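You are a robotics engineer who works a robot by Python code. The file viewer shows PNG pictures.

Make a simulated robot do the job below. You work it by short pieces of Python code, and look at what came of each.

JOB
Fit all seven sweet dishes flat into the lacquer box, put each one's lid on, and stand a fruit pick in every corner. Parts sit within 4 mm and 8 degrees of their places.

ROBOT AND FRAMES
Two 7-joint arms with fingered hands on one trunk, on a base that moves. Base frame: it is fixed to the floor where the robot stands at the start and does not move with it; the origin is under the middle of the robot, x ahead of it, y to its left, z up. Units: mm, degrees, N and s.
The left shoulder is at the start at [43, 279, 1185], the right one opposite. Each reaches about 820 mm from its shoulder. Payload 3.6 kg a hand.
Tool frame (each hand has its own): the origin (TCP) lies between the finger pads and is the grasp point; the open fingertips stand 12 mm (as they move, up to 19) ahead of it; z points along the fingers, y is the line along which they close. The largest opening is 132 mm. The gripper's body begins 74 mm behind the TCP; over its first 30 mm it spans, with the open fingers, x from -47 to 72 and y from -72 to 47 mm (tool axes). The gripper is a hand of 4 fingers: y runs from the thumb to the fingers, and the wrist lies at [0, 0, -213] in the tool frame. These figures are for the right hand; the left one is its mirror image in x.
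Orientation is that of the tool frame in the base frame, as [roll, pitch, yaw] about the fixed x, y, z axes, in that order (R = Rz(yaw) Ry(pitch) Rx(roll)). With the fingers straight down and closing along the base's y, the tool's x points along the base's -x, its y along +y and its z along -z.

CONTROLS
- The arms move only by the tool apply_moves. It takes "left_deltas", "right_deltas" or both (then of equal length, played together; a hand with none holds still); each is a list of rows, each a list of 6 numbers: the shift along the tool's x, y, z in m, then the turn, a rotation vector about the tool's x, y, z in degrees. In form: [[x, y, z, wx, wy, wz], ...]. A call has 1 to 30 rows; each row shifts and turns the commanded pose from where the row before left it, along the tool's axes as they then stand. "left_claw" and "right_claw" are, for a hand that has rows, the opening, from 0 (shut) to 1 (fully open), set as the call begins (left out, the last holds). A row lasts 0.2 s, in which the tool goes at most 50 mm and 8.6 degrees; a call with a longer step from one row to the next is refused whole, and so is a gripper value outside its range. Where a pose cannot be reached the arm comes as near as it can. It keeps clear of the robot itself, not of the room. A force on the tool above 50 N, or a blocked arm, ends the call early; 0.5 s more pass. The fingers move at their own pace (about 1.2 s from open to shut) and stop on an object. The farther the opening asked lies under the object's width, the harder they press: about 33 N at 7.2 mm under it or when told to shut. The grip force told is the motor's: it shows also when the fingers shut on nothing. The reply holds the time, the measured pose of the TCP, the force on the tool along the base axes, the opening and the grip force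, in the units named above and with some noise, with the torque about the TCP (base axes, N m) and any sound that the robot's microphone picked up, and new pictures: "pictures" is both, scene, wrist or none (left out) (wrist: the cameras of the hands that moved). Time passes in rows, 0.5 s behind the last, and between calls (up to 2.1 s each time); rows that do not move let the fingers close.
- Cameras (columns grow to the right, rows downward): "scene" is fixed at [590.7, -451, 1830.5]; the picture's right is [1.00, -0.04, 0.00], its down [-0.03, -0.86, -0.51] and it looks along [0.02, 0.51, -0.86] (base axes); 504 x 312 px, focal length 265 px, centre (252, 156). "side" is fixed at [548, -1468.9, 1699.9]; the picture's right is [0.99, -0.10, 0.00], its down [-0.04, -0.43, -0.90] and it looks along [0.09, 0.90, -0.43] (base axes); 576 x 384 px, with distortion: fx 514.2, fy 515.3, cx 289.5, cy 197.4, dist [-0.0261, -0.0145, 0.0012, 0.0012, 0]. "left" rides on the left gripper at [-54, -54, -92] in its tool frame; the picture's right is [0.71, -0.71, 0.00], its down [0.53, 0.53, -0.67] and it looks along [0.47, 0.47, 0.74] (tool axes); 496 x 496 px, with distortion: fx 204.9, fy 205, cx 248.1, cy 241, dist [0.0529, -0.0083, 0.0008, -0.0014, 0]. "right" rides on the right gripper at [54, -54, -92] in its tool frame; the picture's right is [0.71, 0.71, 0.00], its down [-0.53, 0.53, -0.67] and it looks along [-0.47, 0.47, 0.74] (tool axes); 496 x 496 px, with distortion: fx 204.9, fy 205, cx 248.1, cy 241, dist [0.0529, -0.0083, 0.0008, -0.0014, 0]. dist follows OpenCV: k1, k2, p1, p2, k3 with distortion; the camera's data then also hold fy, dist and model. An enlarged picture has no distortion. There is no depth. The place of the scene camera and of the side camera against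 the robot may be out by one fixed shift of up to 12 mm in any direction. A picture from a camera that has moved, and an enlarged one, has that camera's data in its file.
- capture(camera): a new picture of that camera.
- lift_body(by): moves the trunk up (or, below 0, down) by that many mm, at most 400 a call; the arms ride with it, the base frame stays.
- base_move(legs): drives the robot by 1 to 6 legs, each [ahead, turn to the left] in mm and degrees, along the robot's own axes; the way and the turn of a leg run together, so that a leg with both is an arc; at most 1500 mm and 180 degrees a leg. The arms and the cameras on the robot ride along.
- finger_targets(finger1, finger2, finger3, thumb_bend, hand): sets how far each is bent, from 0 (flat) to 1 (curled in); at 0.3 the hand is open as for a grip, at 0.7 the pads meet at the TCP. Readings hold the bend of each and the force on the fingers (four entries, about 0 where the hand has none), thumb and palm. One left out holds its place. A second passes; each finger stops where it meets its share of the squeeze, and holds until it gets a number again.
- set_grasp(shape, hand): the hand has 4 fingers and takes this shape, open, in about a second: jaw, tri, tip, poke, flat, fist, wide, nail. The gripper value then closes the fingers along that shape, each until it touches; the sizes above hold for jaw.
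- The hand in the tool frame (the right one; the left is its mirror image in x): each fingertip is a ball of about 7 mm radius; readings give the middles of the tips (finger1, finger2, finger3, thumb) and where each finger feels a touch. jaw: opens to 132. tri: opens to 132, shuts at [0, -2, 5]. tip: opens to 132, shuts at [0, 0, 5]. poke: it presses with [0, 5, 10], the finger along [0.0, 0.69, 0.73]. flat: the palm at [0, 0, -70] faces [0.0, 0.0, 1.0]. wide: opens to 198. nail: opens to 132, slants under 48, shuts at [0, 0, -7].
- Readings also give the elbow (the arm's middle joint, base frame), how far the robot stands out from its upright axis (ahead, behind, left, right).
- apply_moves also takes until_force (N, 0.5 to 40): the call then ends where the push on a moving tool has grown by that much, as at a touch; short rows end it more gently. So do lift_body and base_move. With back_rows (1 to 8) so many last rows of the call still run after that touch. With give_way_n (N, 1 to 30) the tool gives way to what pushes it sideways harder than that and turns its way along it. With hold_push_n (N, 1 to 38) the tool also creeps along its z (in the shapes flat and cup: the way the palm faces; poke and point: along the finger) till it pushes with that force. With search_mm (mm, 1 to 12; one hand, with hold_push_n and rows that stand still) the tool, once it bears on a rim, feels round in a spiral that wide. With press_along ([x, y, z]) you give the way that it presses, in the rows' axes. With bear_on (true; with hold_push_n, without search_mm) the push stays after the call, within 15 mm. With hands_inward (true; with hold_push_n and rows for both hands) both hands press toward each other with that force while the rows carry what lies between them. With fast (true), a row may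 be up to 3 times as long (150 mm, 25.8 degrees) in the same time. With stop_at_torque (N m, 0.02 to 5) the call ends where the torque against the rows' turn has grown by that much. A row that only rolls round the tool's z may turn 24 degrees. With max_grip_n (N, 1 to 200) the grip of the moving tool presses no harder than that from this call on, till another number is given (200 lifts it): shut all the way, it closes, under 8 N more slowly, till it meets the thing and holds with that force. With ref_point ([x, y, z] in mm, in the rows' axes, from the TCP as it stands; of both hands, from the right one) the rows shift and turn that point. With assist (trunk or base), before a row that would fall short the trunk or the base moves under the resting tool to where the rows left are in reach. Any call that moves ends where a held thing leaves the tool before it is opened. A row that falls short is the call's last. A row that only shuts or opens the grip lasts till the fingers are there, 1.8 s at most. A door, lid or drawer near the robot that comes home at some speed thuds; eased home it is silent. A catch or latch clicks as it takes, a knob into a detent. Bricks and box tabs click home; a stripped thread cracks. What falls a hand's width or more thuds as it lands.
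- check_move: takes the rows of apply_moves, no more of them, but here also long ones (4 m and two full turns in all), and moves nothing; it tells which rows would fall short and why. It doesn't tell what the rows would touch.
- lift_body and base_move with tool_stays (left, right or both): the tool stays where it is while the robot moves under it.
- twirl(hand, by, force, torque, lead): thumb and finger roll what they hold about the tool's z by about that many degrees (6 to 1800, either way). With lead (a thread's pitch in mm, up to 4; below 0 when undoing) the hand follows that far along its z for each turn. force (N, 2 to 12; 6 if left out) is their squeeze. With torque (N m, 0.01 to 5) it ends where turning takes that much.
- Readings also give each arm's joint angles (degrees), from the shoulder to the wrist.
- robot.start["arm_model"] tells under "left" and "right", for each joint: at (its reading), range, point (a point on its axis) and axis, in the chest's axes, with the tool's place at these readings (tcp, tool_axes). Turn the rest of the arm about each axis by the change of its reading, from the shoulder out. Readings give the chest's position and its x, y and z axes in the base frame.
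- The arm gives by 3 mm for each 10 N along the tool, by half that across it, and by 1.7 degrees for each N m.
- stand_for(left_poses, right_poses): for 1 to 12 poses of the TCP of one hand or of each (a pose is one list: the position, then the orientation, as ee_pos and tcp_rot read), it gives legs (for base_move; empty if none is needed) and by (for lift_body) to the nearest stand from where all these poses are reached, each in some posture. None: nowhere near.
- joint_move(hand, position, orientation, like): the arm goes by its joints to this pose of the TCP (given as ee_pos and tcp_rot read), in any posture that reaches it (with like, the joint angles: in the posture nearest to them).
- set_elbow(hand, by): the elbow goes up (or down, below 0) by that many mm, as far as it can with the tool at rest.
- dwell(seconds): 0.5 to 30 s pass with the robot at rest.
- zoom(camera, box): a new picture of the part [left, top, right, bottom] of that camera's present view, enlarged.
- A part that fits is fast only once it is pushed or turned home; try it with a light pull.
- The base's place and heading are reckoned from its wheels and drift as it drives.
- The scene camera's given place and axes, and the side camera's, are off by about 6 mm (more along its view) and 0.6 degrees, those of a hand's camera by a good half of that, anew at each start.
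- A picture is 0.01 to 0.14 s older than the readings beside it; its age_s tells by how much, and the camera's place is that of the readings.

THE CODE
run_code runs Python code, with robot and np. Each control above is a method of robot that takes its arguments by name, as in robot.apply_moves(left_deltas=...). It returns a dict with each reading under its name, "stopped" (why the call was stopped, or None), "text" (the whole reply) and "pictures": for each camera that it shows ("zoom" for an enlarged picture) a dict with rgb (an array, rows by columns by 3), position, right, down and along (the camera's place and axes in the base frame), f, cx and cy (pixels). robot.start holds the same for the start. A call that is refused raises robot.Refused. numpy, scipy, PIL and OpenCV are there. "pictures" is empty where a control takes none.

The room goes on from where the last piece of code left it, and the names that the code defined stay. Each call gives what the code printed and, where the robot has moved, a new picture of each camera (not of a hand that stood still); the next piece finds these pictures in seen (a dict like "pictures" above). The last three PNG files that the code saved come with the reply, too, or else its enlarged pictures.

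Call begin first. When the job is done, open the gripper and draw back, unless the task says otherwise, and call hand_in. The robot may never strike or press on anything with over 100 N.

Request:
begin()

```text
The code runs in /workdir/runs/start0.
time: 0.0
left_ee_pos: [335.3, 310.0, 1122.8]
left_tcp_rot: [-180.0, -0.1, 180.0]
left_contact_force: [-0.4, 0.4, 0.4]
left_ft_torque: [0.0, 0.01, 0.04]
left_grip_width: 131.8
left_grip_force: 0.0
left_shape: jaw
left_bend: [0.3, 0.3, 0.3, 0.3]
left_finger forces: [0.0, 0.1, 0.1, 0.0, 0.0, 0.0]
left_fingertips: [[-73.0, -0.7, 4.6], [0.5, 73.2, 4.6], [72.7, 0.3, 5.1], [0.1, -72.0, 4.6]]
left_joint angles: [64.8, 74.5, -26.9, 124.8, -69.5, 115.1, -21.0]
left_elbow: [214.4, 537.3, 1203.8]
right_ee_pos: [405.1, -102.4, 1029.6]
right_tcp_rot: [180.0, 0.0, 179.9]
right_contact_force: [0.3, 0.1, 0.1]
right_ft_torque: [-0.03, -0.02, 0.03]
right_grip_width: 132.2
right_grip_force: 0.0
right_shape: jaw
right_bend: [0.3, 0.3, 0.3, 0.3]
right_finger forces: [0.1, 0.1, 0.0, 0.0, 0.0, 0.0]
right_fingertips: [[71.9, 0.4, 4.5], [0.5, 72.1, 5.7], [-71.5, -0.3, 5.3], [-0.7, -73.5, 5.2]]
right_joint angles: [80.5, 39.1, -57.4, 106.9, 90.6, -103.1, -7.1]
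right_elbow: [341.9, -376.5, 1178.9]
trunk travel left (down, up): [-450.0, 226.0]
robot x, y, heading: [1.4, 3.3, 0.1]
stands out: [486.0, 250.0, 611.0, 440.0]
chest position: [5.6, -0.6, 1172.5]
chest axes: [[0.9998, 0.0, -0.0218], [0.0, 1.0, 0.0], [0.0218, 0.0, 0.9998]]
at 0 s; pictures: scene, right, left, side
```

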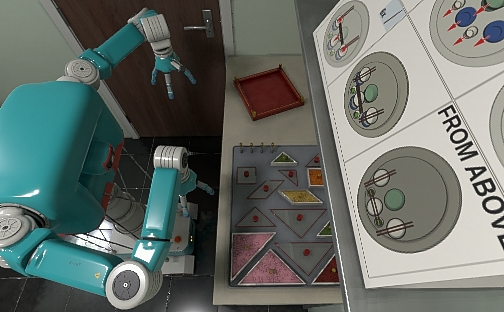

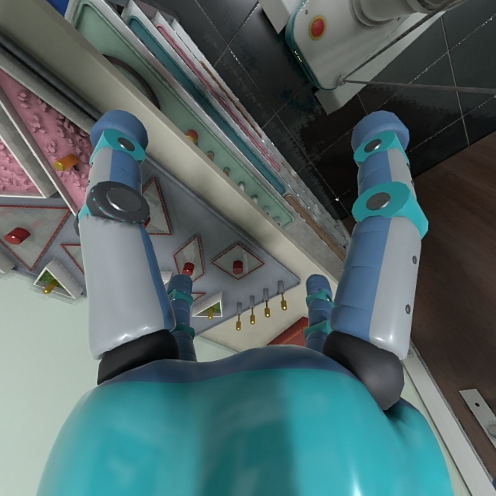

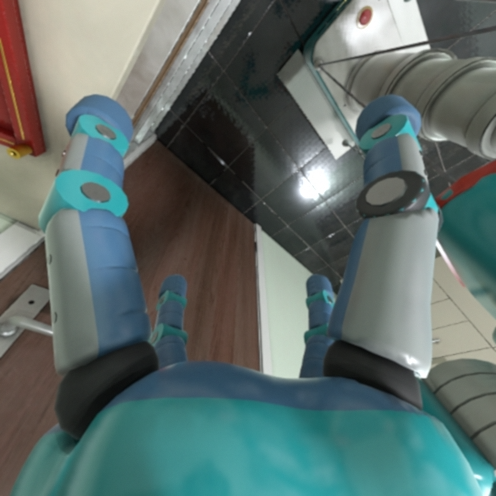

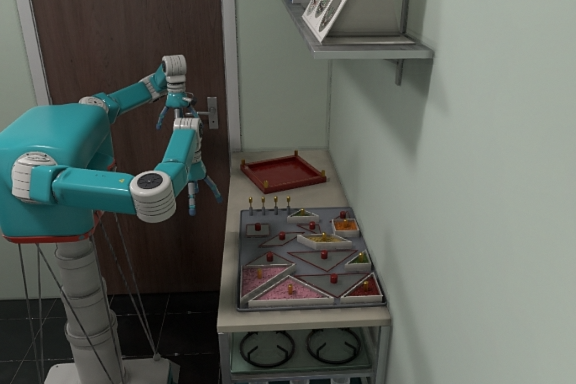

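```python
import json
from PIL import Image
print(robot.start.keys())
print(json.dumps(robot.start["arm_model"]))
z1=robot.zoom(camera="scene",box=[215,135,345,300])
z2=robot.zoom(camera="scene",box=[220,55,320,130])
z3=robot.zoom(camera="side",box=[220,190,400,320])
for z in (z1,z2,z3):
    p=z['pictures']['zoom']; print({k:(v if k!='rgb' else v.shape) for k,v in p.items()})
```

```text
dict_keys(['stopped', 'text', 'time', 'left_ee_pos', 'left_tcp_rot', 'left_contact_force', 'left_ft_torque', 'left_grip_width', 'left_grip_force', 'left_shape', 'left_bend', 'left_finger forces', 'left_fingertips', 'left_joint angles', 'left_elbow', 'right_ee_pos', 'right_tcp_rot', 'right_contact_force', 'right_ft_torque', 'right_grip_width', 'right_grip_force', 'right_shape', 'right_bend', 'right_finger forces', 'right_fingertips', 'right_joint angles', 'right_elbow', 'trunk travel left (down, up)', 'robot x, y, heading', 'stands out', 'chest position', 'chest axes', 'pictures', 'arm_model'])
{"left": {"at": [64.79, 74.46, -26.86, 124.75, -69.53, 115.09, -21.0], "range": [[-66.0, 170.0], [-23.0, 147.0], [-147.0, 147.0], [2.0, 144.0], [-164.0, 164.0], [-115.0, 115.0], [-172.0, 172.0]], "point": [[18.9, 214.5, 1.5], [37.1, 279.2, 12.5], [82.9, 360.8, 15.3], [210.8, 538.8, 37.5], [263.7, 474.7, 87.0], [325.4, 309.2, 171.4], [326.6, 309.1, 116.4]], "axis": [[0.0003, -0.9553, -0.2956], [0.4251, -0.2674, 0.8647], [-0.4892, -0.8717, -0.0291], [0.4873, -0.2455, -0.838], [-0.3155, 0.8453, -0.4312], [0.9333, 0.3586, 0.0202], [-0.0218, 0.0002, 0.9998]], "slides": [false, false, false, false, false, false, false], "tcp": [330.1, 309.1, -41.4], "tool_axes": [[-0.9998, -0.0003, -0.0218], [-0.0003, 1.0, -0.0002], [0.0218, -0.0002, -0.9998]]}, "right": {"at": [80.51, 39.08, -57.39, 106.89, 90.63, -103.05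, -7.14], "range": [[-66.0, 170.0], [-23.0, 147.0], [-147.0, 147.0], [2.0, 144.0], [-164.0, 164.0], [-115.0, 115.0], [-172.0, 172.0]], "point": [[19.0, -214.6, 1.5], [38.8, -277.7, 17.5], [124.4, -315.3, 14.2], [335.9, -377.0, 13.2], [375.5, -291.6, 35.1], [398.1, -102.3, 79.8], [399.3, -102.3, 24.8]], "axis": [[-0.0003, -0.9553, 0.2955], [-0.1641, -0.2914, -0.9424], [0.9152, -0.4014, -0.0353], [-0.0601, -0.2225, 0.9731], [0.1153, 0.9668, 0.2282], [0.9921, -0.1235, 0.0217], [0.0219, -0.0003, -0.9998]], "slides": [false, false, false, false, false, false, false], "tcp": [402.7, -102.3, -133.0], "tool_axes": [[-0.9998, -0.0007, -0.0219], [-0.0007, 1.0, -0.0003], [0.0219, -0.0003, -0.9998]]}}
{'position': array([ 590.7, -451. , 1830.5]), 'right': array([ 0.9992, -0.0406,  0.    ]), 'down': array([-0.0348, -0.8585, -0.5116]), 'along': array([ 0.0207,  0.5111, -0.8592]), 'f': 501.0, 'cx': 199.1, 'cy': 39.7, 'age_s': 0.066, 'rgb': (312, 504, 3)}
{'position': array([ 590.7, -451. , 1830.5]), 'right': array([ 0.9992, -0.0406,  0.    ]), 'down': array([-0.0348, -0.8585, -0.5116]), 'along': array([ 0.0207,  0.5111, -0.8592]), 'f': 1102.1, 'cx': 177.1, 'cy': 420.2, 'age_s': 0.066, 'rgb': (312, 504, 3)}
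{'position': array([  548. , -1468.9,  1699.9]), 'right': array([ 0.9946, -0.1034,  0.    ]), 'down': array([-0.0449, -0.432 , -0.9008]), 'along': array([ 0.0931,  0.8959, -0.4343]), 'f': 1519.4, 'cx': 227.3, 'cy': 21.8, 'age_s': 0.056, 'rgb': (384, 576, 3)}
at 0 s; pictures: 002_zoom.png, 003_zoom.png, 004_zoom.png
```

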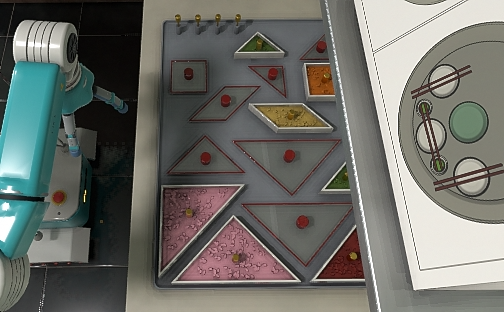

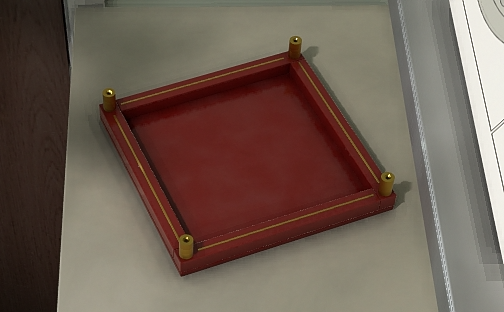

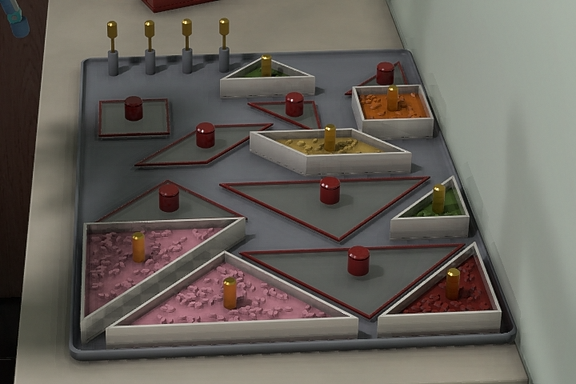

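```python
import cv2, pickle
from scipy.spatial.transform import Rotation as Rot
from PIL import Image, ImageDraw
np.set_printoptions(precision=1,suppress=True,linewidth=150)
def zoom(cam,box):
    return robot.zoom(camera=cam,box=[float(b) for b in box])['pictures']['zoom']
def save(p,name,scale=2):
    rgb=p['rgb'] if isinstance(p,dict) else p
    im=Image.fromarray(np.asarray(rgb).astype(np.uint8))
    if scale!=1: im=im.resize((int(im.width*scale),int(im.height*scale)),Image.BICUBIC)
    im.save(name)
P={}
P['sd_box']=zoom('side',[235,135,335,201])
P['sc_box']=zoom('scene',[222,62,318,122])
P['sd_l']=zoom('side',[232,188,328,252])
save(P['sd_box'],'a.png');save(P['sc_box'],'b.png');save(P['sd_l'],'c.png')
print(robot.start['pictures']['right'].keys())
print({k:v for k,v in robot.start['pictures']['right'].items() if k!='rgb'})
```

```text
dict_keys(['position', 'right', 'down', 'along', 'f', 'cx', 'cy', 'fy', 'dist', 'model', 'age_s', 'rgb'])
{'position': array([ 352.9, -155.6, 1121. ]), 'right': array([-0.7,  0.7, -0. ]), 'down': array([0.5, 0.5, 0.7]), 'along': array([ 0.5,  0.5, -0.7]), 'f': 204.9, 'cx': 248.1, 'cy': 241.0, 'fy': 205.0, 'dist': array([ 0.1, -0. ,  0. , -0. ,  0. ]), 'model': 'radial', 'age_s': 0.043}
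at 0 s; pictures: a.png, b.png, c.png
```

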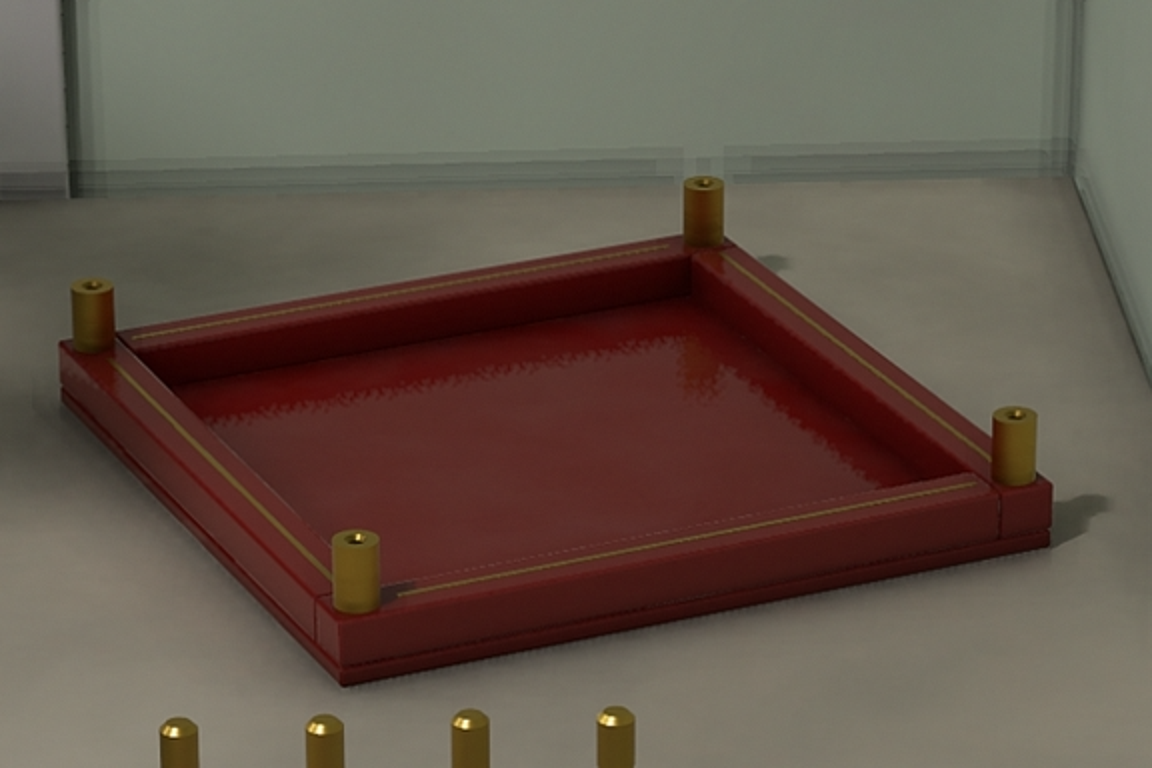

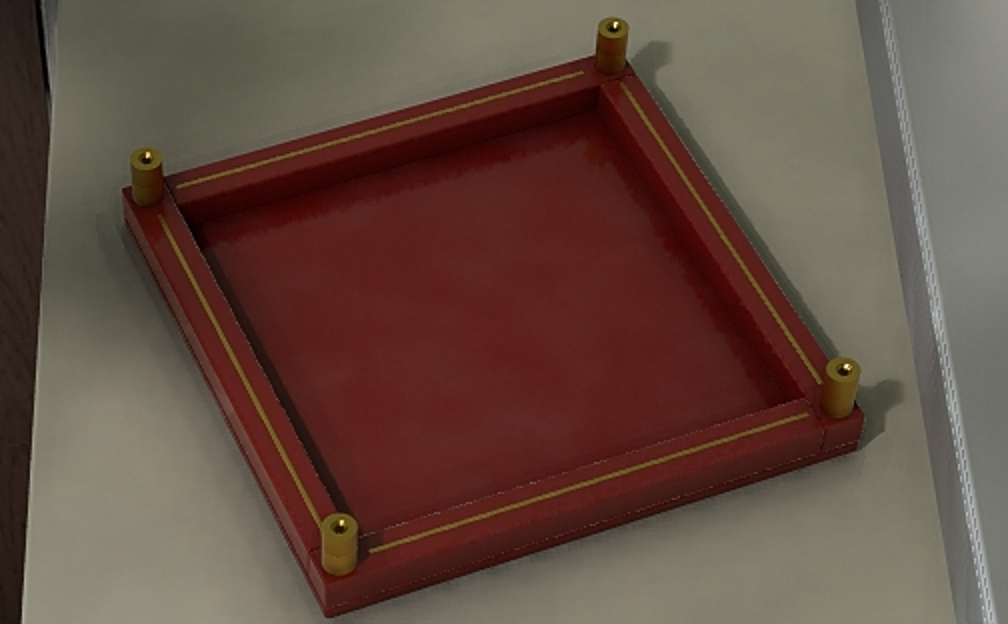

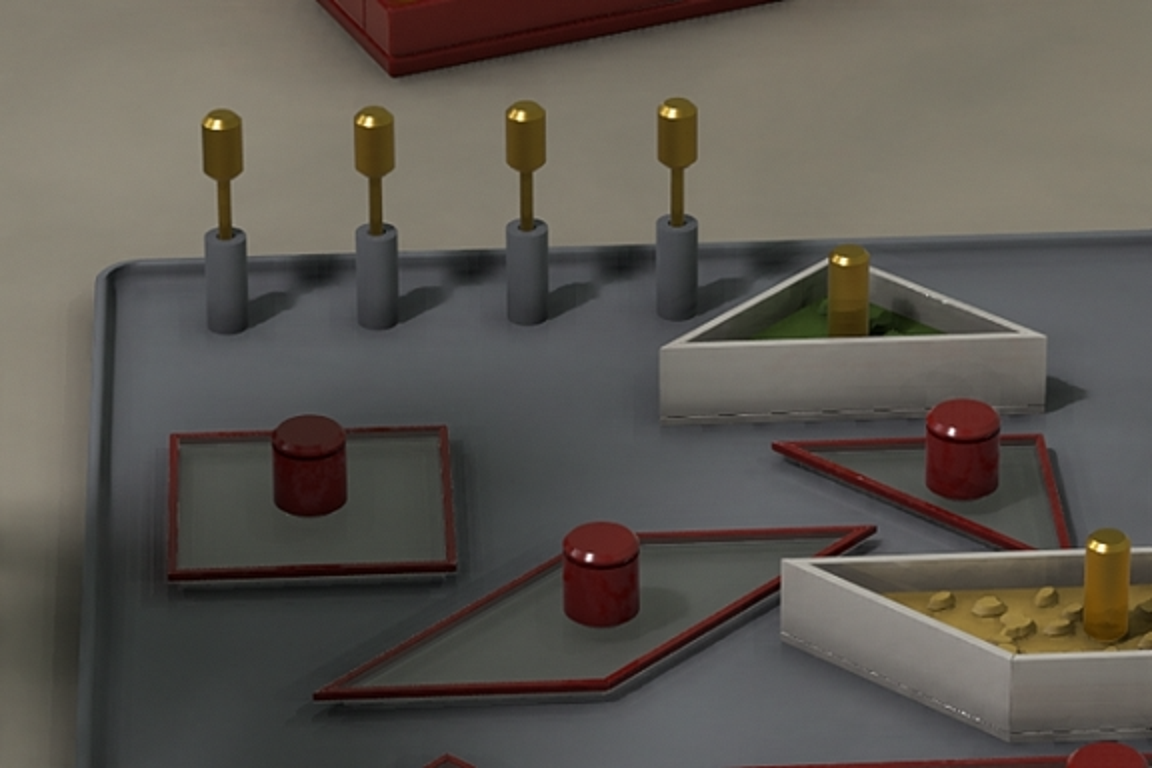

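```python
def ray(p,u,v):
    f=p['f']; fy=p.get('fy',f)
    if 'dist' in p and p['dist'] is not None:
        K=np.array([[f,0,p['cx']],[0,fy,p['cy']],[0,0,1.]])
        x,y=cv2.undistortPoints(np.array([[[u,v]]],float),K,np.array(p['dist'],float))[0,0]
    else:
        x=(u-p['cx'])/f; y=(v-p['cy'])/fy
    d=x*np.array(p['right'])+y*np.array(p['down'])+np.array(p['along'])
    return np.array(p['position'],float), d/np.linalg.norm(d)
def proj(p,X):
    X=np.atleast_2d(np.array(X,float))-np.array(p['position'])
    c=np.stack([X@np.array(p['right']),X@np.array(p['down']),X@np.array(p['along'])],1)
    f=p['f']; fy=p.get('fy',f)
    if 'dist' in p and p['dist'] is not None:
        K=np.array([[f,0,p['cx']],[0,fy,p['cy']],[0,0,1.]])
        return cv2.projectPoints(c,np.zeros(3),np.zeros(3),K,np.array(p['dist'],float))[0][:,0]
    return np.stack([p['cx']+f*c[:,0]/c[:,2],p['cy']+fy*c[:,1]/c[:,2]],1)
def tri(rays):
    A=np.zeros((3,3));b=np.zeros(3)
    for o,d in rays:
        M=np.eye(3)-np.outer(d,d);A+=M;b+=M@o
    X=np.linalg.solve(A,b)
    return X,[float(np.linalg.norm(np.cross(X-o,d))) for o,d in rays]
def onz(p,u,v,z):
    o,d=ray(p,u,v); return o+d*(z-o[2])/d[2]
sd=[(92,286),(704,183),(1015,414),(356,538)]; sc=[(146,158),(613,26),(843,369),(340,525)]
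S=[]
for a,b in zip(sd,sc):
    X,e=tri([ray(P['sd_box'],a[0]/2,a[1]/2),ray(P['sc_box'],b[0]/2,b[1]/2)]);print(X,e);S.append(X)
for i in range(4): print(np.linalg.norm(S[i]-S[(i+1)%4]), np.degrees(np.arctan2(*(S[(i+1)%4]-S[i])[1::-1])))
P['sd_r']=zoom('side',[290,195,386,259])
P['sd_bl']=zoom('side',[232,248,340,320])
P['sd_br']=zoom('side',[292,244,400,316])
save(P['sd_r'],'a.png');save(P['sd_bl'],'b.png');save(P['sd_br'],'c.png')
```

```text
[556.  553.2 906.6] [5.70764788630109, 5.707647886300993]
[788.8 640.4 903.6] [7.6981105201927065, 7.698110520193104]
[872.7 416.5 897.3] [7.524844654188465, 7.524844654188663]
[638.3 331.2 899.9] [5.823473328283076, 5.82347332828298]
248.6226610019912 20.542302655994398
239.1565051125151 -69.4752288327468
249.38156605630135 -159.9954153166259
236.8284962844333 110.34258723854353
at 0 s; pictures: a.png, b.png, c.png
```

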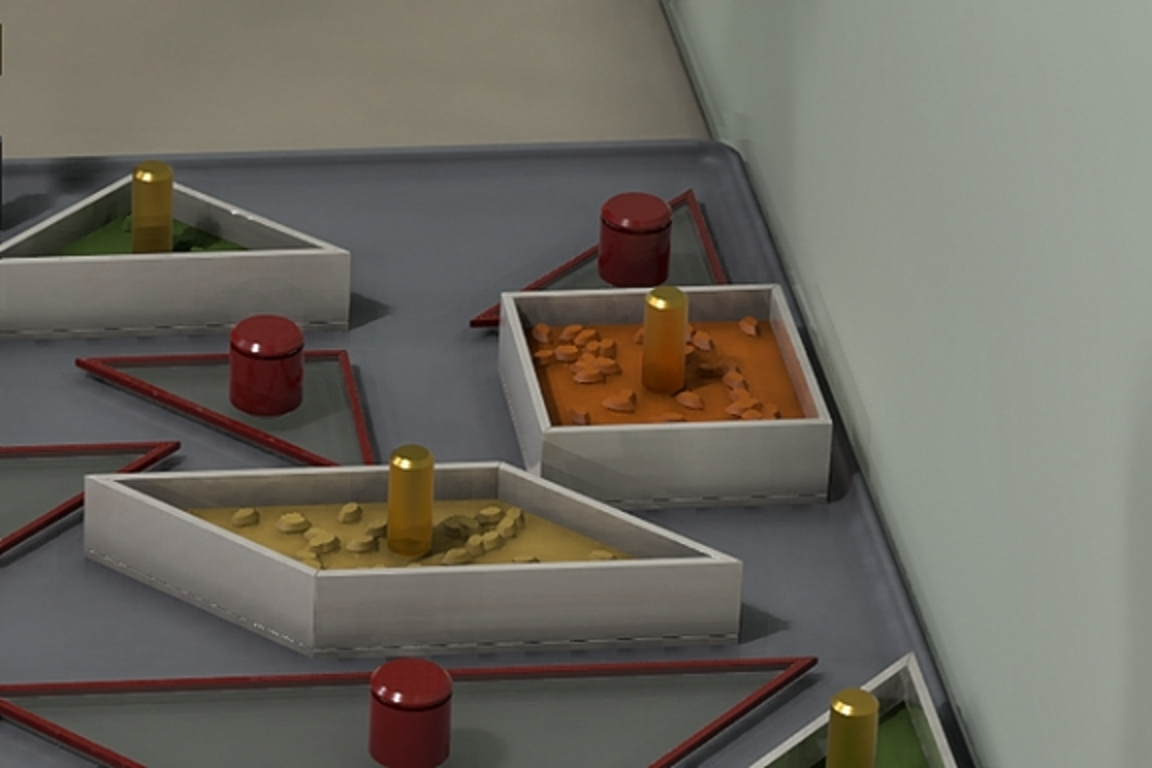

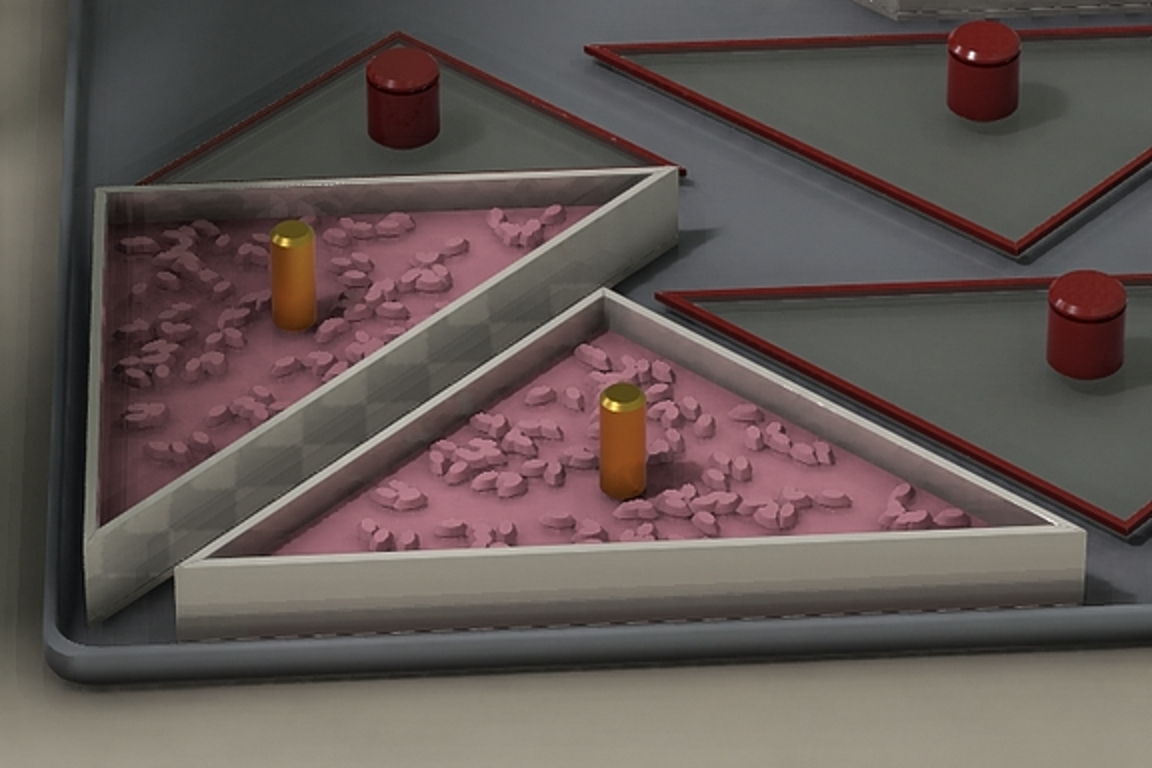

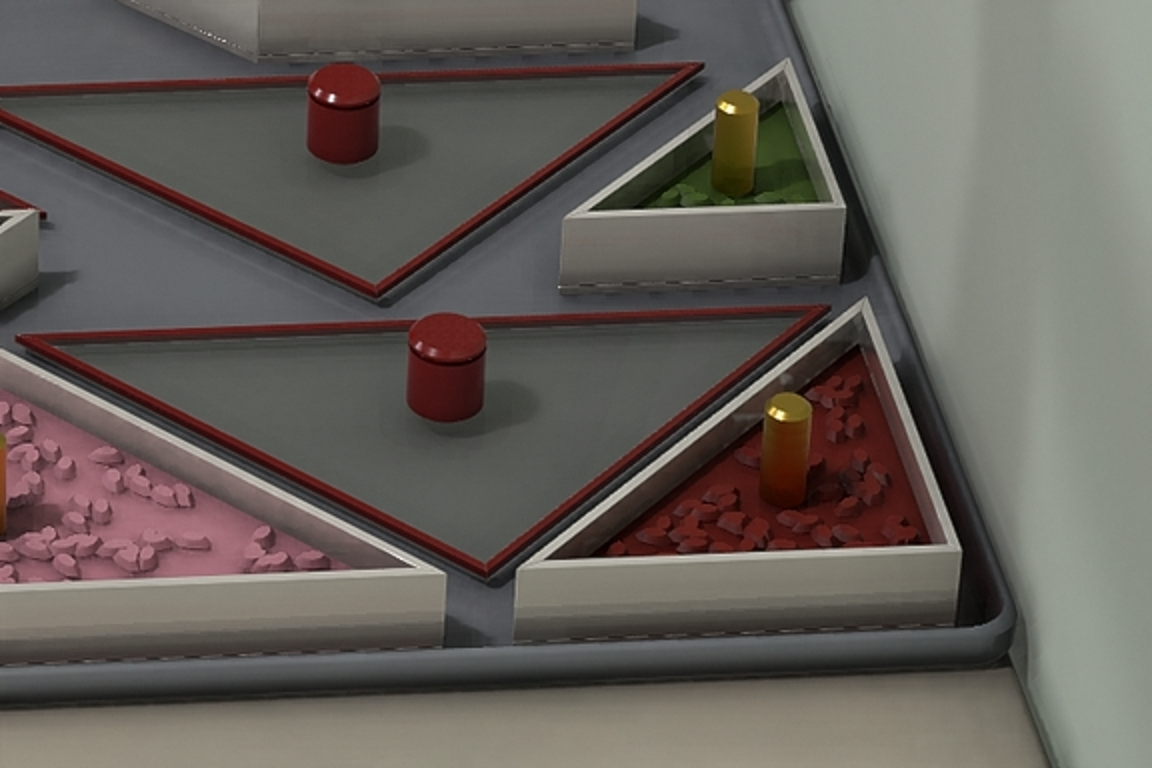

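```python
P['sd']=robot.capture(camera='side')['pictures']['side']
P['sc']=robot.capture(camera='scene')['pictures']['scene']
P['sd_shelf']=zoom('side',[260,0,450,127])
save(P['sd'],'a.png');save(P['sc'],'b.png',2.4);save(P['sd_shelf'],'c.png')
r=robot.stand_for(left_poses=[[860,-180,900,180,0,180],[789,640,950,180,0,180],[560,-100,900,180,0,180]]);print(r['text'])
r=robot.stand_for(left_poses=[[860,-180,900,180,0,180]]);print(r['text'])
r=robot.stand_for(right_poses=[[860,-180,900,180,0,180]],left_poses=[[789,640,950,180,0,180],[870,416,950,180,0,180]]);print(r['text'])
```

```text
legs: [[0.0, 45.0], [318.2, 0.0], [0.0, -135.0]]
by: 0.0
legs: [[150.0, 0.0], [0.0, -90.0]]
by: 0.0
legs: None
by: None
at 0 s; pictures: scene, side, a.png, b.png, c.png
```

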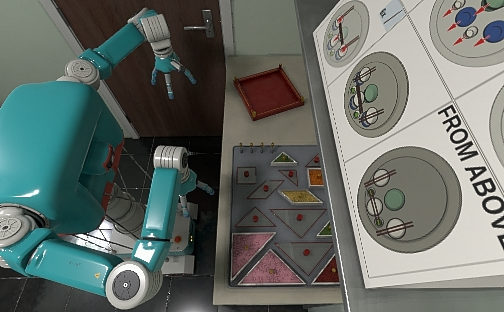

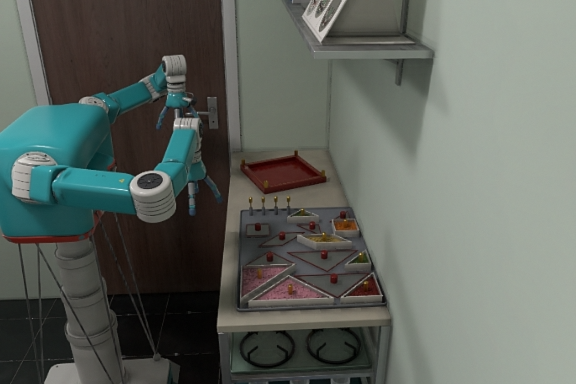

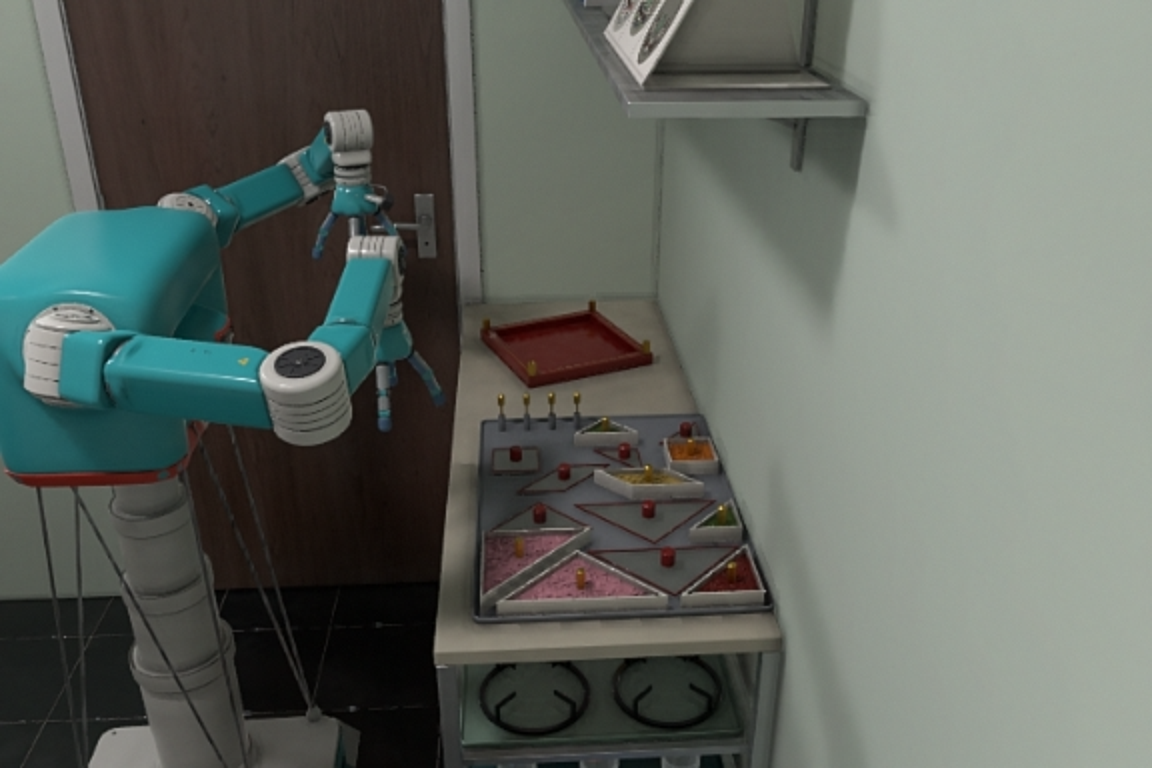

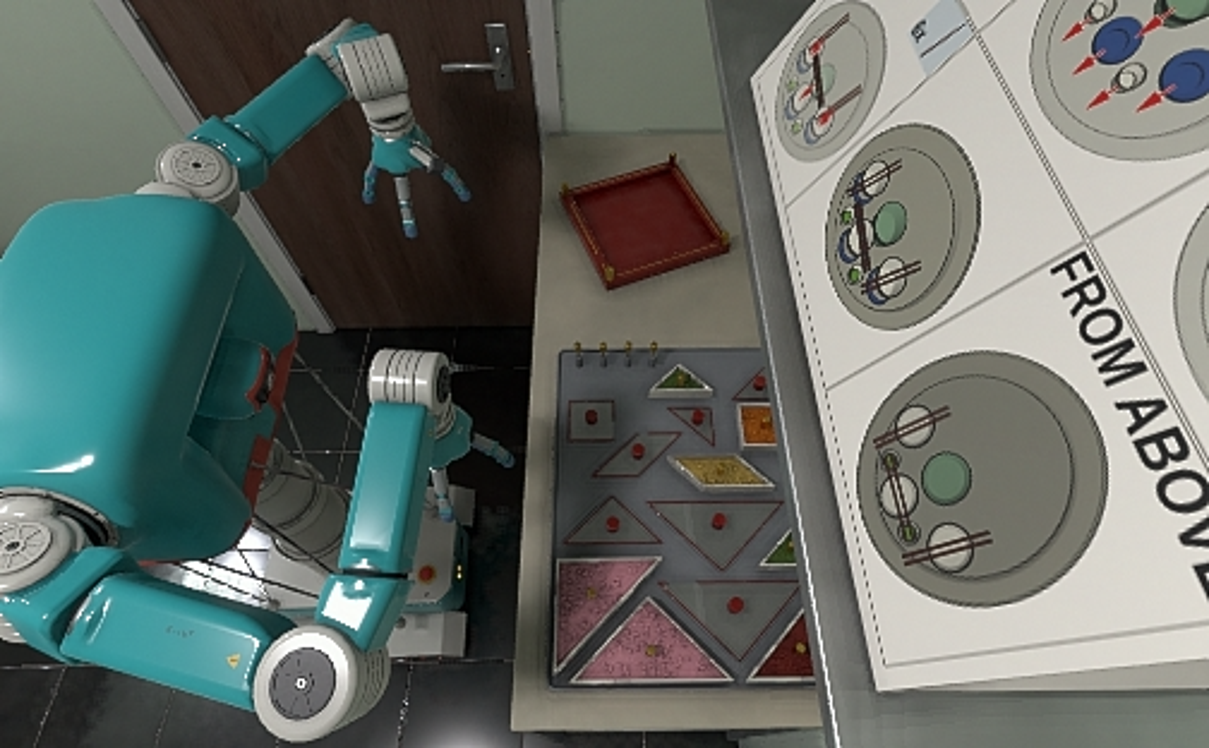

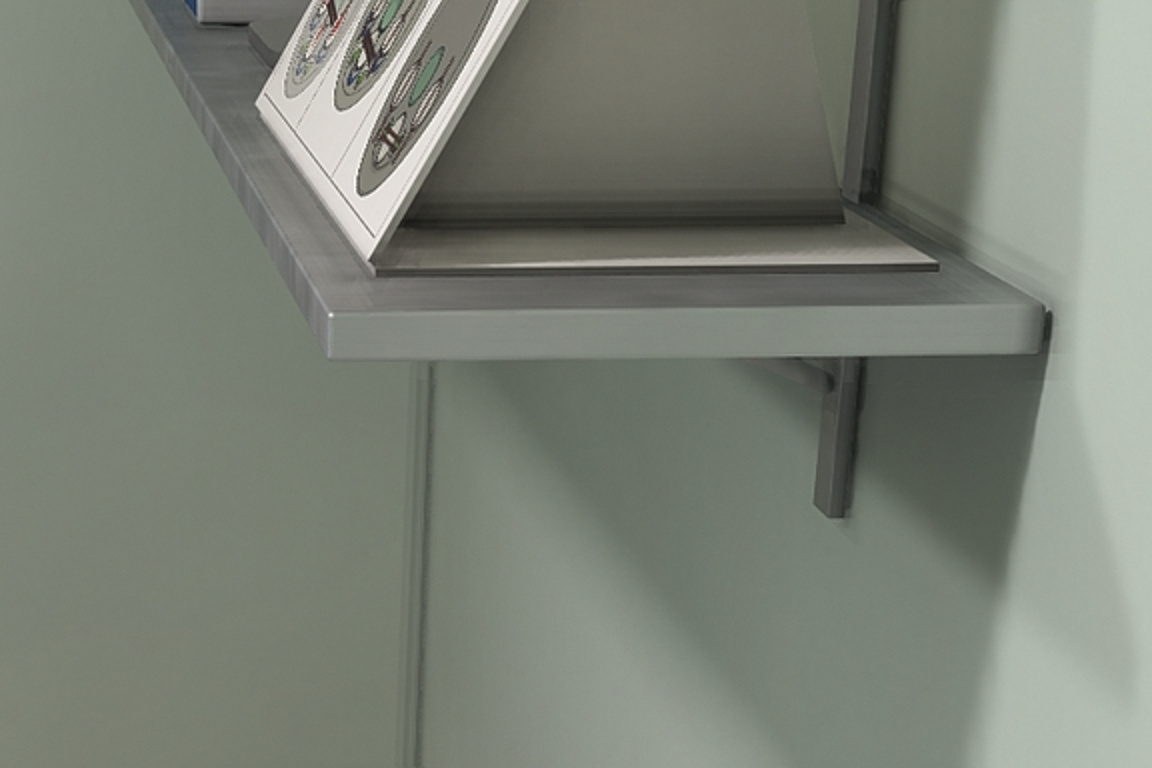

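```python
def T2(a,b): 
    X,e=tri([ray(P['sd'],a[0]/2,a[1]/2),ray(P['sc'],b[0]/2.4,b[1]/2.4)]);return X,np.round(e[0],1)
pts={'tab_fr':((435,652),(511,728)),'tab_fl':((463,305),(545,135)),
'pinkA':((520,540),(590,592)),'pinkB':((581,570),(651,648)),'red':((732,565),(802,646)),
'lidL1':((668,552),(736,603)),'lidL2':((648,505),(719,519)),'lidM':((540,508),(612,521)),'lidP':((564,467),(637,449)),'lidQ':((516,450),(591,414)),
'lidS1':((625,446),(698,415)),'lidS2':((686,425),(760,380)),'grn1':((606,420),(682,377)),'org':((691,440),(765,420)),'yel':((649,467),(722,468)),'pick1':((501,396),(577,345)),'pick4':((577,394),(654,344))}
for k,(a,b) in pts.items(): print(k,*T2(a,b))
# shelf front edge: intersect
o,d=ray(P['sd'],629/2,104/2)
for z in (1300,1350,1400,1420,1450,1500):
    X=o+d*(z-o[2])/d[2]; print(z,X,proj(P['sc'],X)*2.4, onz(P['sd'],866/2,102/2,z))
print('wall',onz(P['sd'],781/2,640/2,850),onz(P['sd'],657/2,302/2,850))
print('base front',onz(P['sc'],467/2.4,655/2.4,100),onz(P['sc'],470/2.4,490/2.4,100),onz(P['sc'],467/2.4,615/2.4,200))
print('door',onz(P['sc'],400/2.4,328/2.4,0),onz(P['sd'],300/2,590/2,0))
```

```text
tab_fr [ 468.  -416.7  835.9] 4.3
tab_fl [507.3 771.9 857.3] 4.5
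pinkA [ 584.2 -252.7  888.6] 6.7
pinkB [ 664.1 -329.9  886. ] 4.9
red [ 872.1 -335.2  882.2] 3.4
lidL1 [ 794.2 -271.7  865.6] 5.1
lidL2 [ 786.  -146.2  866.5] 5.3
lidM [ 620.3 -144.4  871.5] 6.1
lidP [667.2 -25.4 871.8] 6.4
lidQ [593.2  42.6 870.6] 5.9
lidS1 [774.9  32.9 872.1] 6.8
lidS2 [891.6  97.5 871.4] 7.1
grn1 [751.8  98.5 889. ] 5.9
org [882.   11.2 888.4] 7.1
yel [798.3 -71.1 889.3] 6.3
pick1 [573.5 150.8 919.7] 6.1
pick4 [706.3 150.  916.5] 6.4
1300 [ 891.9  790.5 1300. ] [[750.1 -92.3]] [1416.7  768.1 1300. ]
1350 [ 848.9  508.  1350. ] [[758.1 -36.1]] [1308.1  488.4 1350. ]
1400 [ 805.9  225.5 1400. ] [[770.4  49.5]] [1199.5  208.7 1400. ]
1420 [ 788.7  112.5 1420. ] [[777.3  97.7]] [1156.    96.9 1420. ]
1450 [ 762.9  -57.  1450. ] [[791.3 195.6]] [1090.9  -71.  1450. ]
1500 [ 719.9 -339.5 1500. ] [[835.3 501.7]] [ 982.3 -350.7 1500. ]
wall [ 912.1 -456.8  850. ] [963.4 762.1 850. ]
base front [ 253.8 -226.1  100. ] [231.8 209.8 100. ] [ 267. -149.  200.]
door [-74.4 856.    0. ] [ 24.9 895.6   0. ]
at 0 s; pictures: none, as the robot has not moved
```

```python
import time
from scipy.optimize import least_squares
AM=robot.start['arm_model']
def fk(h,q,full=False):
    m=AM[h]; R=np.eye(3); t=np.zeros(3); pts=[]
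    for i in range(7):
        a=np.array(m['axis'][i]);a=a/np.linalg.norm(a);p=np.array(m['point'][i])
        pts.append(R@p+t)
        Ri=Rot.from_rotvec(a*np.radians(q[i]-m['at'][i])).as_matrix()
        t=R@(p-Ri@p)+t; R=R@Ri
    X=R@np.array(m['tcp'])+t; Rt=R@np.array(m['tool_axes']).T
    return (X,Rt,pts) if full else (X,Rt)
def RPY(r): return Rot.from_euler('xyz',r,degrees=True).as_matrix()
def toRPY(R): return Rot.from_matrix(R).as_euler('xyz',degrees=True)
def Rz(a): return Rot.from_euler('z',a,degrees=True).as_matrix()
def Ry(a): return Rot.from_euler('y',a,degrees=True).as_matrix()
def Rx(a): return Rot.from_euler('x',a,degrees=True).as_matrix()
DOWN=np.diag([-1.,1,-1])
def ik(h,X,R,q0,w=0.02):
    rg=np.array(AM[h]['range']);mid=rg.mean(1);hw=(rg[:,1]-rg[:,0])/2
    def f(q):
        x,r=fk(h,q); return np.r_[x-X,200*Rot.from_matrix(r@R.T).as_rotvec(),w*20*((q-mid)/hw)**3]
    s=least_squares(f,np.clip(q0,rg[:,0]+1,rg[:,1]-1),bounds=(rg[:,0],rg[:,1]),max_nfev=60)
    return s.x,np.linalg.norm(s.fun[:6])
print(fk('right',AM['right']['at']))
T={'pinkA':(584,-253),'pinkB':(664,-330),'red':(872,-335),'lidL1':(794,-272),'lidS2':(892,98),'org':(882,11),'lidQ':(593,43),'pick1':(573,151),'s1':(556,553),'s2':(789,640),'s3':(873,416),'s4':(638,331)}
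t0=time.time()
for (bx,by,hd,bz) in [(200,80,88,1172),(200,-200,88,1172),(200,250,88,1172)]:
    print('stand',bx,by,hd)
    for k,(x,y) in T.items():
        Xc=Rz(-hd)@(np.array([x-bx,y-by,900-bz]))-np.array([5,0,0])
        q,e=ik('right',Xc,DOWN,np.array([60,80,-30,60,60,-80,0.]))
        print('  ',k,Xc,q,round(e,1),'elbow',fk('right',q,True)[2][3])
print(time.time()-t0)
```

```text
(array([ 402.7, -102.3, -133. ]), array([[-1., -0.,  0.],
       [-0.,  1., -0.],
       [-0., -0., -1.]]))
stand 200 80 88
   pinkA [-324.4 -395.4 -272. ] [ -47.9   85.8 -120.1  119.3   95.3   76.  -135.4] 0.0 elbow [-107.8 -573.3   13.1]
   pinkB [-398.6 -478.  -272. ] [ -43.2   78.4 -131.6   93.5   94.9   82.9 -113.4] 0.0 elbow [-125.  -564.6  -20.9]
   red [-396.3 -686.1 -272. ] [ -54.8   78.8 -110.7   47.1   77.6   76.9  -68.6] 0.0 elbow [-144.3 -556.7    0.2]
   lidL1 [-336.1 -605.9 -272. ] [ -43.6   95.4 -115.9   87.    79.6   68.4  -91.5] 0.0 elbow [ -65.7 -584.1   42.1]
   lidS2 [  37.1 -691.  -272. ] [  51.3  135.6 -117.   103.9  126.6  -37.6 -138.1] 0.0 elbow [ -71.7 -534.2  158.4]
   org [ -50.2 -684.  -272. ] [  56.   143.7 -129.6  103.2  130.2  -36.1 -153.1] 0.0 elbow [-113.8 -509.2  162.5]
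   lidQ [ -28.3 -394.1 -272. ] [  42.7  147.  -143.   144.   113.1   -7.7 -141.9] 69.0 elbow [-111.1 -485.   196.1]
   pick1 [  79.  -370.3 -272. ] [ -44.9  147.   -23.1  144.   139.7   -4.  -100.2] 76.6 elbow [ 158.3 -482.4  191.4]
   s1 [ 480.1 -339.3 -272. ] [ 63.2  64.3 -67.2  93.8  85.  -81.9 -48. ] 0.0 elbow [ 249.1 -508.2  -16.1]
   s2 [ 575.2 -569.1 -272. ] [  71.    46.5  -63.2   11.1   86.   -81.6 -112.6] 8.6 elbow [ 311.5 -426.6  -23.4]
   s3 [ 354.3 -660.9 -272. ] [ 28.   94.7 -47.2  77.8 100.7 -71.6 -99.2] 0.0 elbow [  87.5 -588.8   26.6]
   s4 [ 261.1 -429.  -272. ] [ -0.4  99.9 -19.  133.9  83.8 -69.2 -46.8] 0.0 elbow [  46.  -591.6   45.9]
stand 200 -200 88
   pinkA [ -44.6 -385.6 -272. ] [  40.7  147.  -147.   144.   139.    -4.9 -172. ] 68.6 elbow [-108.9 -482.6  200.4]
   pinkB [-118.7 -468.3 -272. ] [  13.8  138.8 -138.1  144.    98.5   18.9 -131.3] 0.0 elbow [ -32.6 -505.6  214.6]
   red [-116.5 -676.3 -272. ] [  55.7  147.  -138.1  100.2  140.1  -34.2 -169.9] 0.0 elbow [-129.5 -495.5  166.4]
   lidL1 [ -56.2 -596.2 -272. ] [  38.9  147.  -125.7  124.1  128.4  -19.8 -148.9] 0.0 elbow [ -95.9 -486.2  205.6]
   lidS2 [ 317.  -681.2 -272. ] [  13.9   99.1  -37.9   79.5  104.6  -68.2 -103.4] 0.0 elbow [  60.8 -591.1   40.9]
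   org [ 229.7 -674.2 -272. ] [  34.6  116.3  -78.5   96.   117.3  -49.7 -109.4] 0.0 elbow [  23.1 -574.1  117. ]
   lidQ [ 251.6 -384.3 -272. ] [ 10.1  93.  -26.4 140.6  79.  -77.  -36.1] 0.0 elbow [  63.8 -593.    11.2]
   pick1 [ 358.8 -360.5 -272. ] [ 41.4  78.6 -49.4 122.   80.6 -84.1 -38.5] 0.0 elbow [ 158.2 -566.3  -24.9]
   s1 [ 760.  -329.5 -272. ] [ 80.3  24.  -76.1  11.1  91.1 -65.  -87.7] 87.0 elbow [ 348.6 -299.9  -23.1]
   s2 [ 855.  -559.3 -272. ] [  73.4   37.2  -63.1   11.1   79.2  -48.5 -101.3] 191.5 elbow [ 331.4 -379.   -30.6]
   s3 [ 634.1 -651.1 -272. ] [  69.4   49.8  -63.9   11.1   86.6  -68.6 -115.8] 72.5 elbow [ 301.6 -443.4  -24.3]
   s4 [ 541.  -419.2 -272. ] [ 64.9  60.6 -66.7  68.9  87.4 -82.2 -69.3] 0.0 elbow [ 264.  -493.   -18.9]
stand 200 250 88
   pinkA [-494.3 -401.3 -272. ] [ -59.1   58.8 -124.1   73.6   99.5   87.6 -114.4] 0.0 elbow [-220.6 -494.   -42.1]
   pinkB [-568.5 -484.  -272. ] [ -66.    41.1 -147.    26.3  123.7   88.9  -81.6] 8.1 elbow [-275.7 -414.5  -46.1]
   red [-566.2 -692.  -272. ] [ -66.    52.7 -133.2   11.1  107.8   70.4  -59.9] 71.2 elbow [-250.8 -462.2  -24.8]
   lidL1 [-506.  -611.9 -272. ] [ -66.    49.6 -147.    12.4  120.6   85.3  -62.3] 5.3 elbow [-257.6 -452.2  -26. ]
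   lidS2 [-132.8 -696.9 -272. ] [  61.3  147.  -141.1   93.1  139.5  -38.6 -172. ] 1.6 elbow [-137.3 -499.3  151.7]
   org [-220.1 -689.9 -272. ] [  59.4  147.  -147.    90.6  137.   -36.9 -172. ] 35.5 elbow [-137.7 -496.4  155.6]
   lidQ [-198.2 -400.  -272. ] [ -36.7  105.9 -118.4  143.3  100.5   62.1 -143.1] 0.0 elbow [ -23.7 -584.1   80.3]
   pick1 [ -90.9 -376.2 -272. ] [  10.2  123.1 -147.   144.    85.3   37.8 -125.3] 58.2 elbow [ -14.2 -554.3  153.3]
   s1 [ 310.2 -345.2 -272. ] [ 33.2  80.1 -42.9 132.8  78.2 -85.9 -31.7] 0.0 elbow [ 135.4 -574.3  -32.5]
   s2 [ 405.3 -575.  -272. ] [ 38.9  87.9 -51.1  85.7  93.  -76.  -82.9] 0.0 elbow [ 124.1 -580.6    9. ]
   s3 [ 184.4 -666.8 -272. ] [  40.2  122.4  -89.5  103.   117.5  -44.6 -111.8] 0.0 elbow [  -2.5 -564.   136.4]
   s4 [  91.2 -434.9 -272. ] [ -32.1  146.8  -41.2  144.   164.    -2.2 -134. ] 39.7 elbow [ 124.4 -480.5  217. ]
5.498408317565918
at 0 s; pictures: none, as the robot has not moved
```

```python
ST={'r':robot.start}
def upd(r):
    if 'right_ee_pos' in r: ST['r']=r
    if r.get('stopped'): print('STOPPED:',r['stopped'])
    return r
def pose(h='right',r=None):
    r=r or ST['r']; return np.array(r[h+'_ee_pos'],float),RPY(r[h+'_tcp_rot'])
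def rows_to(X0,R0,X1,R1,step=30,astep=7,nmin=1):
    X1=np.array(X1,float); rv=Rot.from_matrix(R0.T@R1).as_rotvec(degrees=True)
    n=int(max(nmin,np.ceil(np.linalg.norm(X1-X0)/step),np.ceil(np.linalg.norm(rv)/astep)))
    rows=[];R=R0.copy();dR=Rot.from_rotvec(rv/n,degrees=True).as_matrix()
    for i in range(n):
        rows.append([float(v) for v in np.r_[R.T@((X1-X0)/n)/1000,rv/n]]);R=R@dR
    return rows
def goto(X,R=None,h='right',step=30,astep=7,nmin=1,pad=0,claw=None,**kw):
    X0,R0=pose(h); R=R0 if R is None else R
    rows=rows_to(X0,R0,X,R,step,astep,nmin)+[[0.]*6]*pad
    r=None
    while rows:
        a={h+'_deltas':rows[:30]};rows=rows[30:]
        if claw is not None: a[h+'_claw']=claw
        r=upd(robot.apply_moves(**a,**kw))
        if r.get('stopped'): break
    return r
def stat(h='right'):
    r=ST['r']; print(h,'pos',r[h+'_ee_pos'],'rot',r[h+'_tcp_rot'],'F',r[h+'_contact_force'],'T',r[h+'_ft_torque'],'w',r[h+'_grip_width'],'gf',r[h+'_grip_force'],'q',r[h+'_joint angles'],'base',r['robot x, y, heading'])
def cap(cam='right'):
    return robot.capture(camera=cam)['pictures'][cam]
P['r0']=cap()
r=goto([380,-330,1100],Rz(-100)@DOWN); print(r['text'])
P['r1']=cap(); save(P['r1'],'a.png',1.6)
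print('left view floor pts',[onz(robot.start['pictures']['left'],*uv,0) for uv in [(440,260),(260,225),(160,140)]])
```

```text
time: 4.1
left_ee_pos: [335.3, 310.0, 1122.5]
left_tcp_rot: [-180.0, -0.1, 180.0]
left_contact_force: [-0.5, 0.0, -0.1]
left_ft_torque: [0.02, -0.01, 0.02]
left_grip_width: 131.8
left_grip_force: 0.1
left_shape: jaw
left_bend: [0.3, 0.3, 0.3, 0.3]
left_finger forces: [0.0, 0.1, 0.0, 0.0, 0.0, 0.1]
left_fingertips: [[-73.0, -0.7, 4.6], [0.5, 73.2, 4.6], [72.7, 0.3, 5.1], [0.1, -72.0, 4.6]]
left_joint angles: [63.7, 74.1, -26.5, 125.1, -70.3, 115.1, -21.0]
left_elbow: [214.4, 537.3, 1203.8]
right_ee_pos: [381.2, -329.6, 1099.4]
right_tcp_rot: [-179.8, -0.1, 80.3]
right_contact_force: [-0.1, 0.4, -0.1]
right_ft_torque: [0.02, 0.03, 0.02]
right_grip_width: 132.2
right_grip_force: 0.2
right_shape: jaw
right_bend: [0.3, 0.3, 0.3, 0.3]
right_finger forces: [0.0, 0.0, 0.1, 0.0, 0.1, 0.0]
right_fingertips: [[71.9, 0.4, 4.5], [0.5, 72.1, 5.7], [-71.5, -0.3, 5.3], [-0.7, -73.5, 5.2]]
right_joint angles: [74.8, 81.6, -49.8, 117.2, 106.4, -101.9, 65.1]
right_elbow: [199.2, -546.8, 1248.6]
right joints allow a turn about the tool's z of: [110.0, -240.0]
trunk travel left (down, up): [-450.0, 226.0]
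robot x, y, heading: [1.4, 3.3, 0.1]
stands out: [462.0, 250.0, 611.0, 610.0]
chest position: [4.4, -0.1, 1177.3]
chest axes: [[0.9998, 0.0, -0.0205], [0.0, 1.0, 0.0], [0.0205, 0.0, 0.9998]]
left view floor pts [array([-1676.7,    38.5,     0. ]), array([-335.2,  852.2,    0. ]), array([477.5, 844.1,   0. ])]
at 4 s; pictures: scene, right, side, a.png
```

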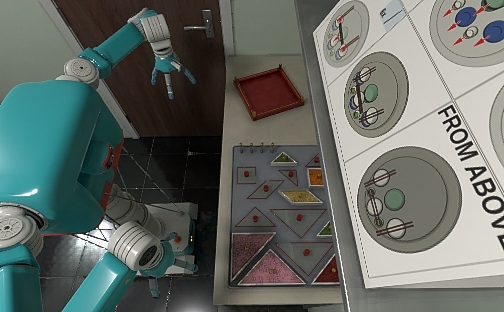

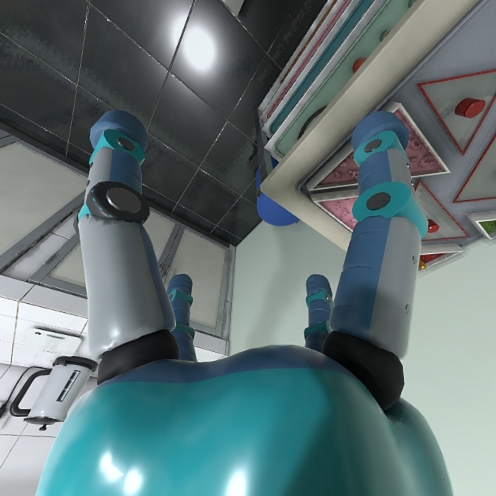

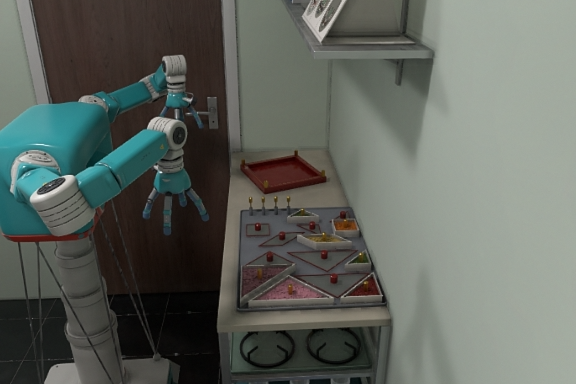

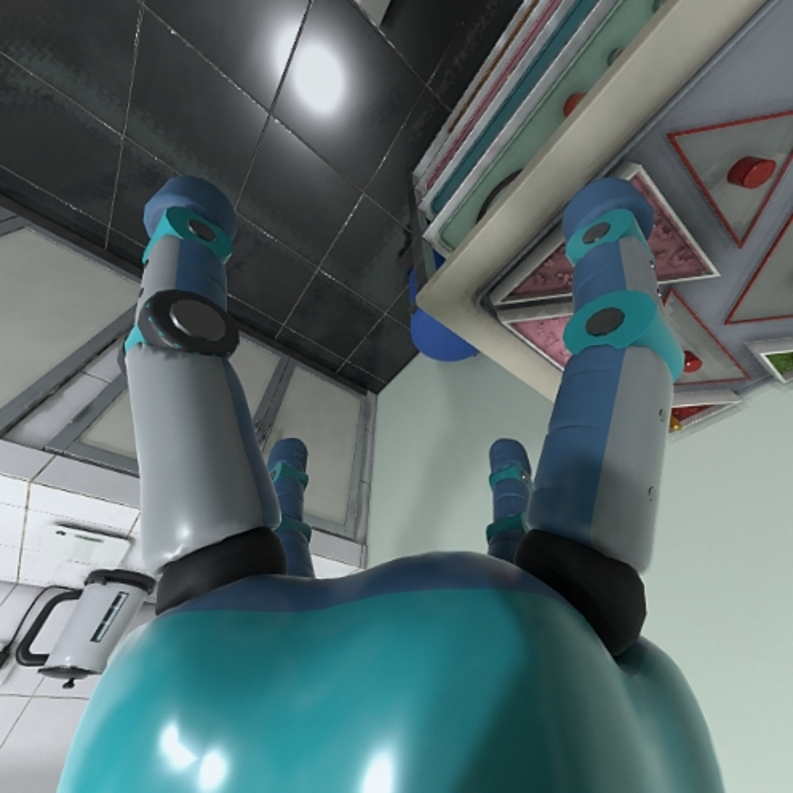

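```python
p=P['r1']
for uv in [(0,198),(110,255),(280,338),(378,392),(413,180),(415,345),(380,25),(355,0)]:
    print(uv,onz(p,uv[0]/1.6,uv[1]/1.6,0))
for z in (0,200,400,600): print('blue',z,onz(p,412/1.6,310/1.6,z),onz(p,440/1.6,360/1.6,z))
P['z']=zoom('right',[200,60,340,250]); save(P['z'],'a.png',1.6)
P['z2']=zoom('scene',[130,190,230,290]); save(P['z2'],'b.png',2)
```

```text
(0, 198) [ -499.  -1214.3     0. ]
(110, 255) [ -218.  -1220.5     0. ]
(280, 338) [  386.8 -1207.3     0. ]
(378, 392) [  902.7 -1229.8     0. ]
(413, 180) [ 501.7 -414.7    0. ]
(415, 345) [ 880.8 -898.9    0. ]
(380, 25) [ 248.9 -213.4    0. ]
(355, 0) [ 181.4 -215.7    0. ]
blue 0 [ 767.1 -770.4   -0. ] [1024.1 -898.5    0. ]
blue 200 [ 695.2 -686.   200. ] [ 909.1 -792.7  200. ]
blue 400 [ 623.3 -601.7  400. ] [ 794.1 -686.8  400. ]
blue 600 [ 551.3 -517.3  600. ] [ 679.1 -581.   600. ]
at 4 s; pictures: a.png, b.png
```

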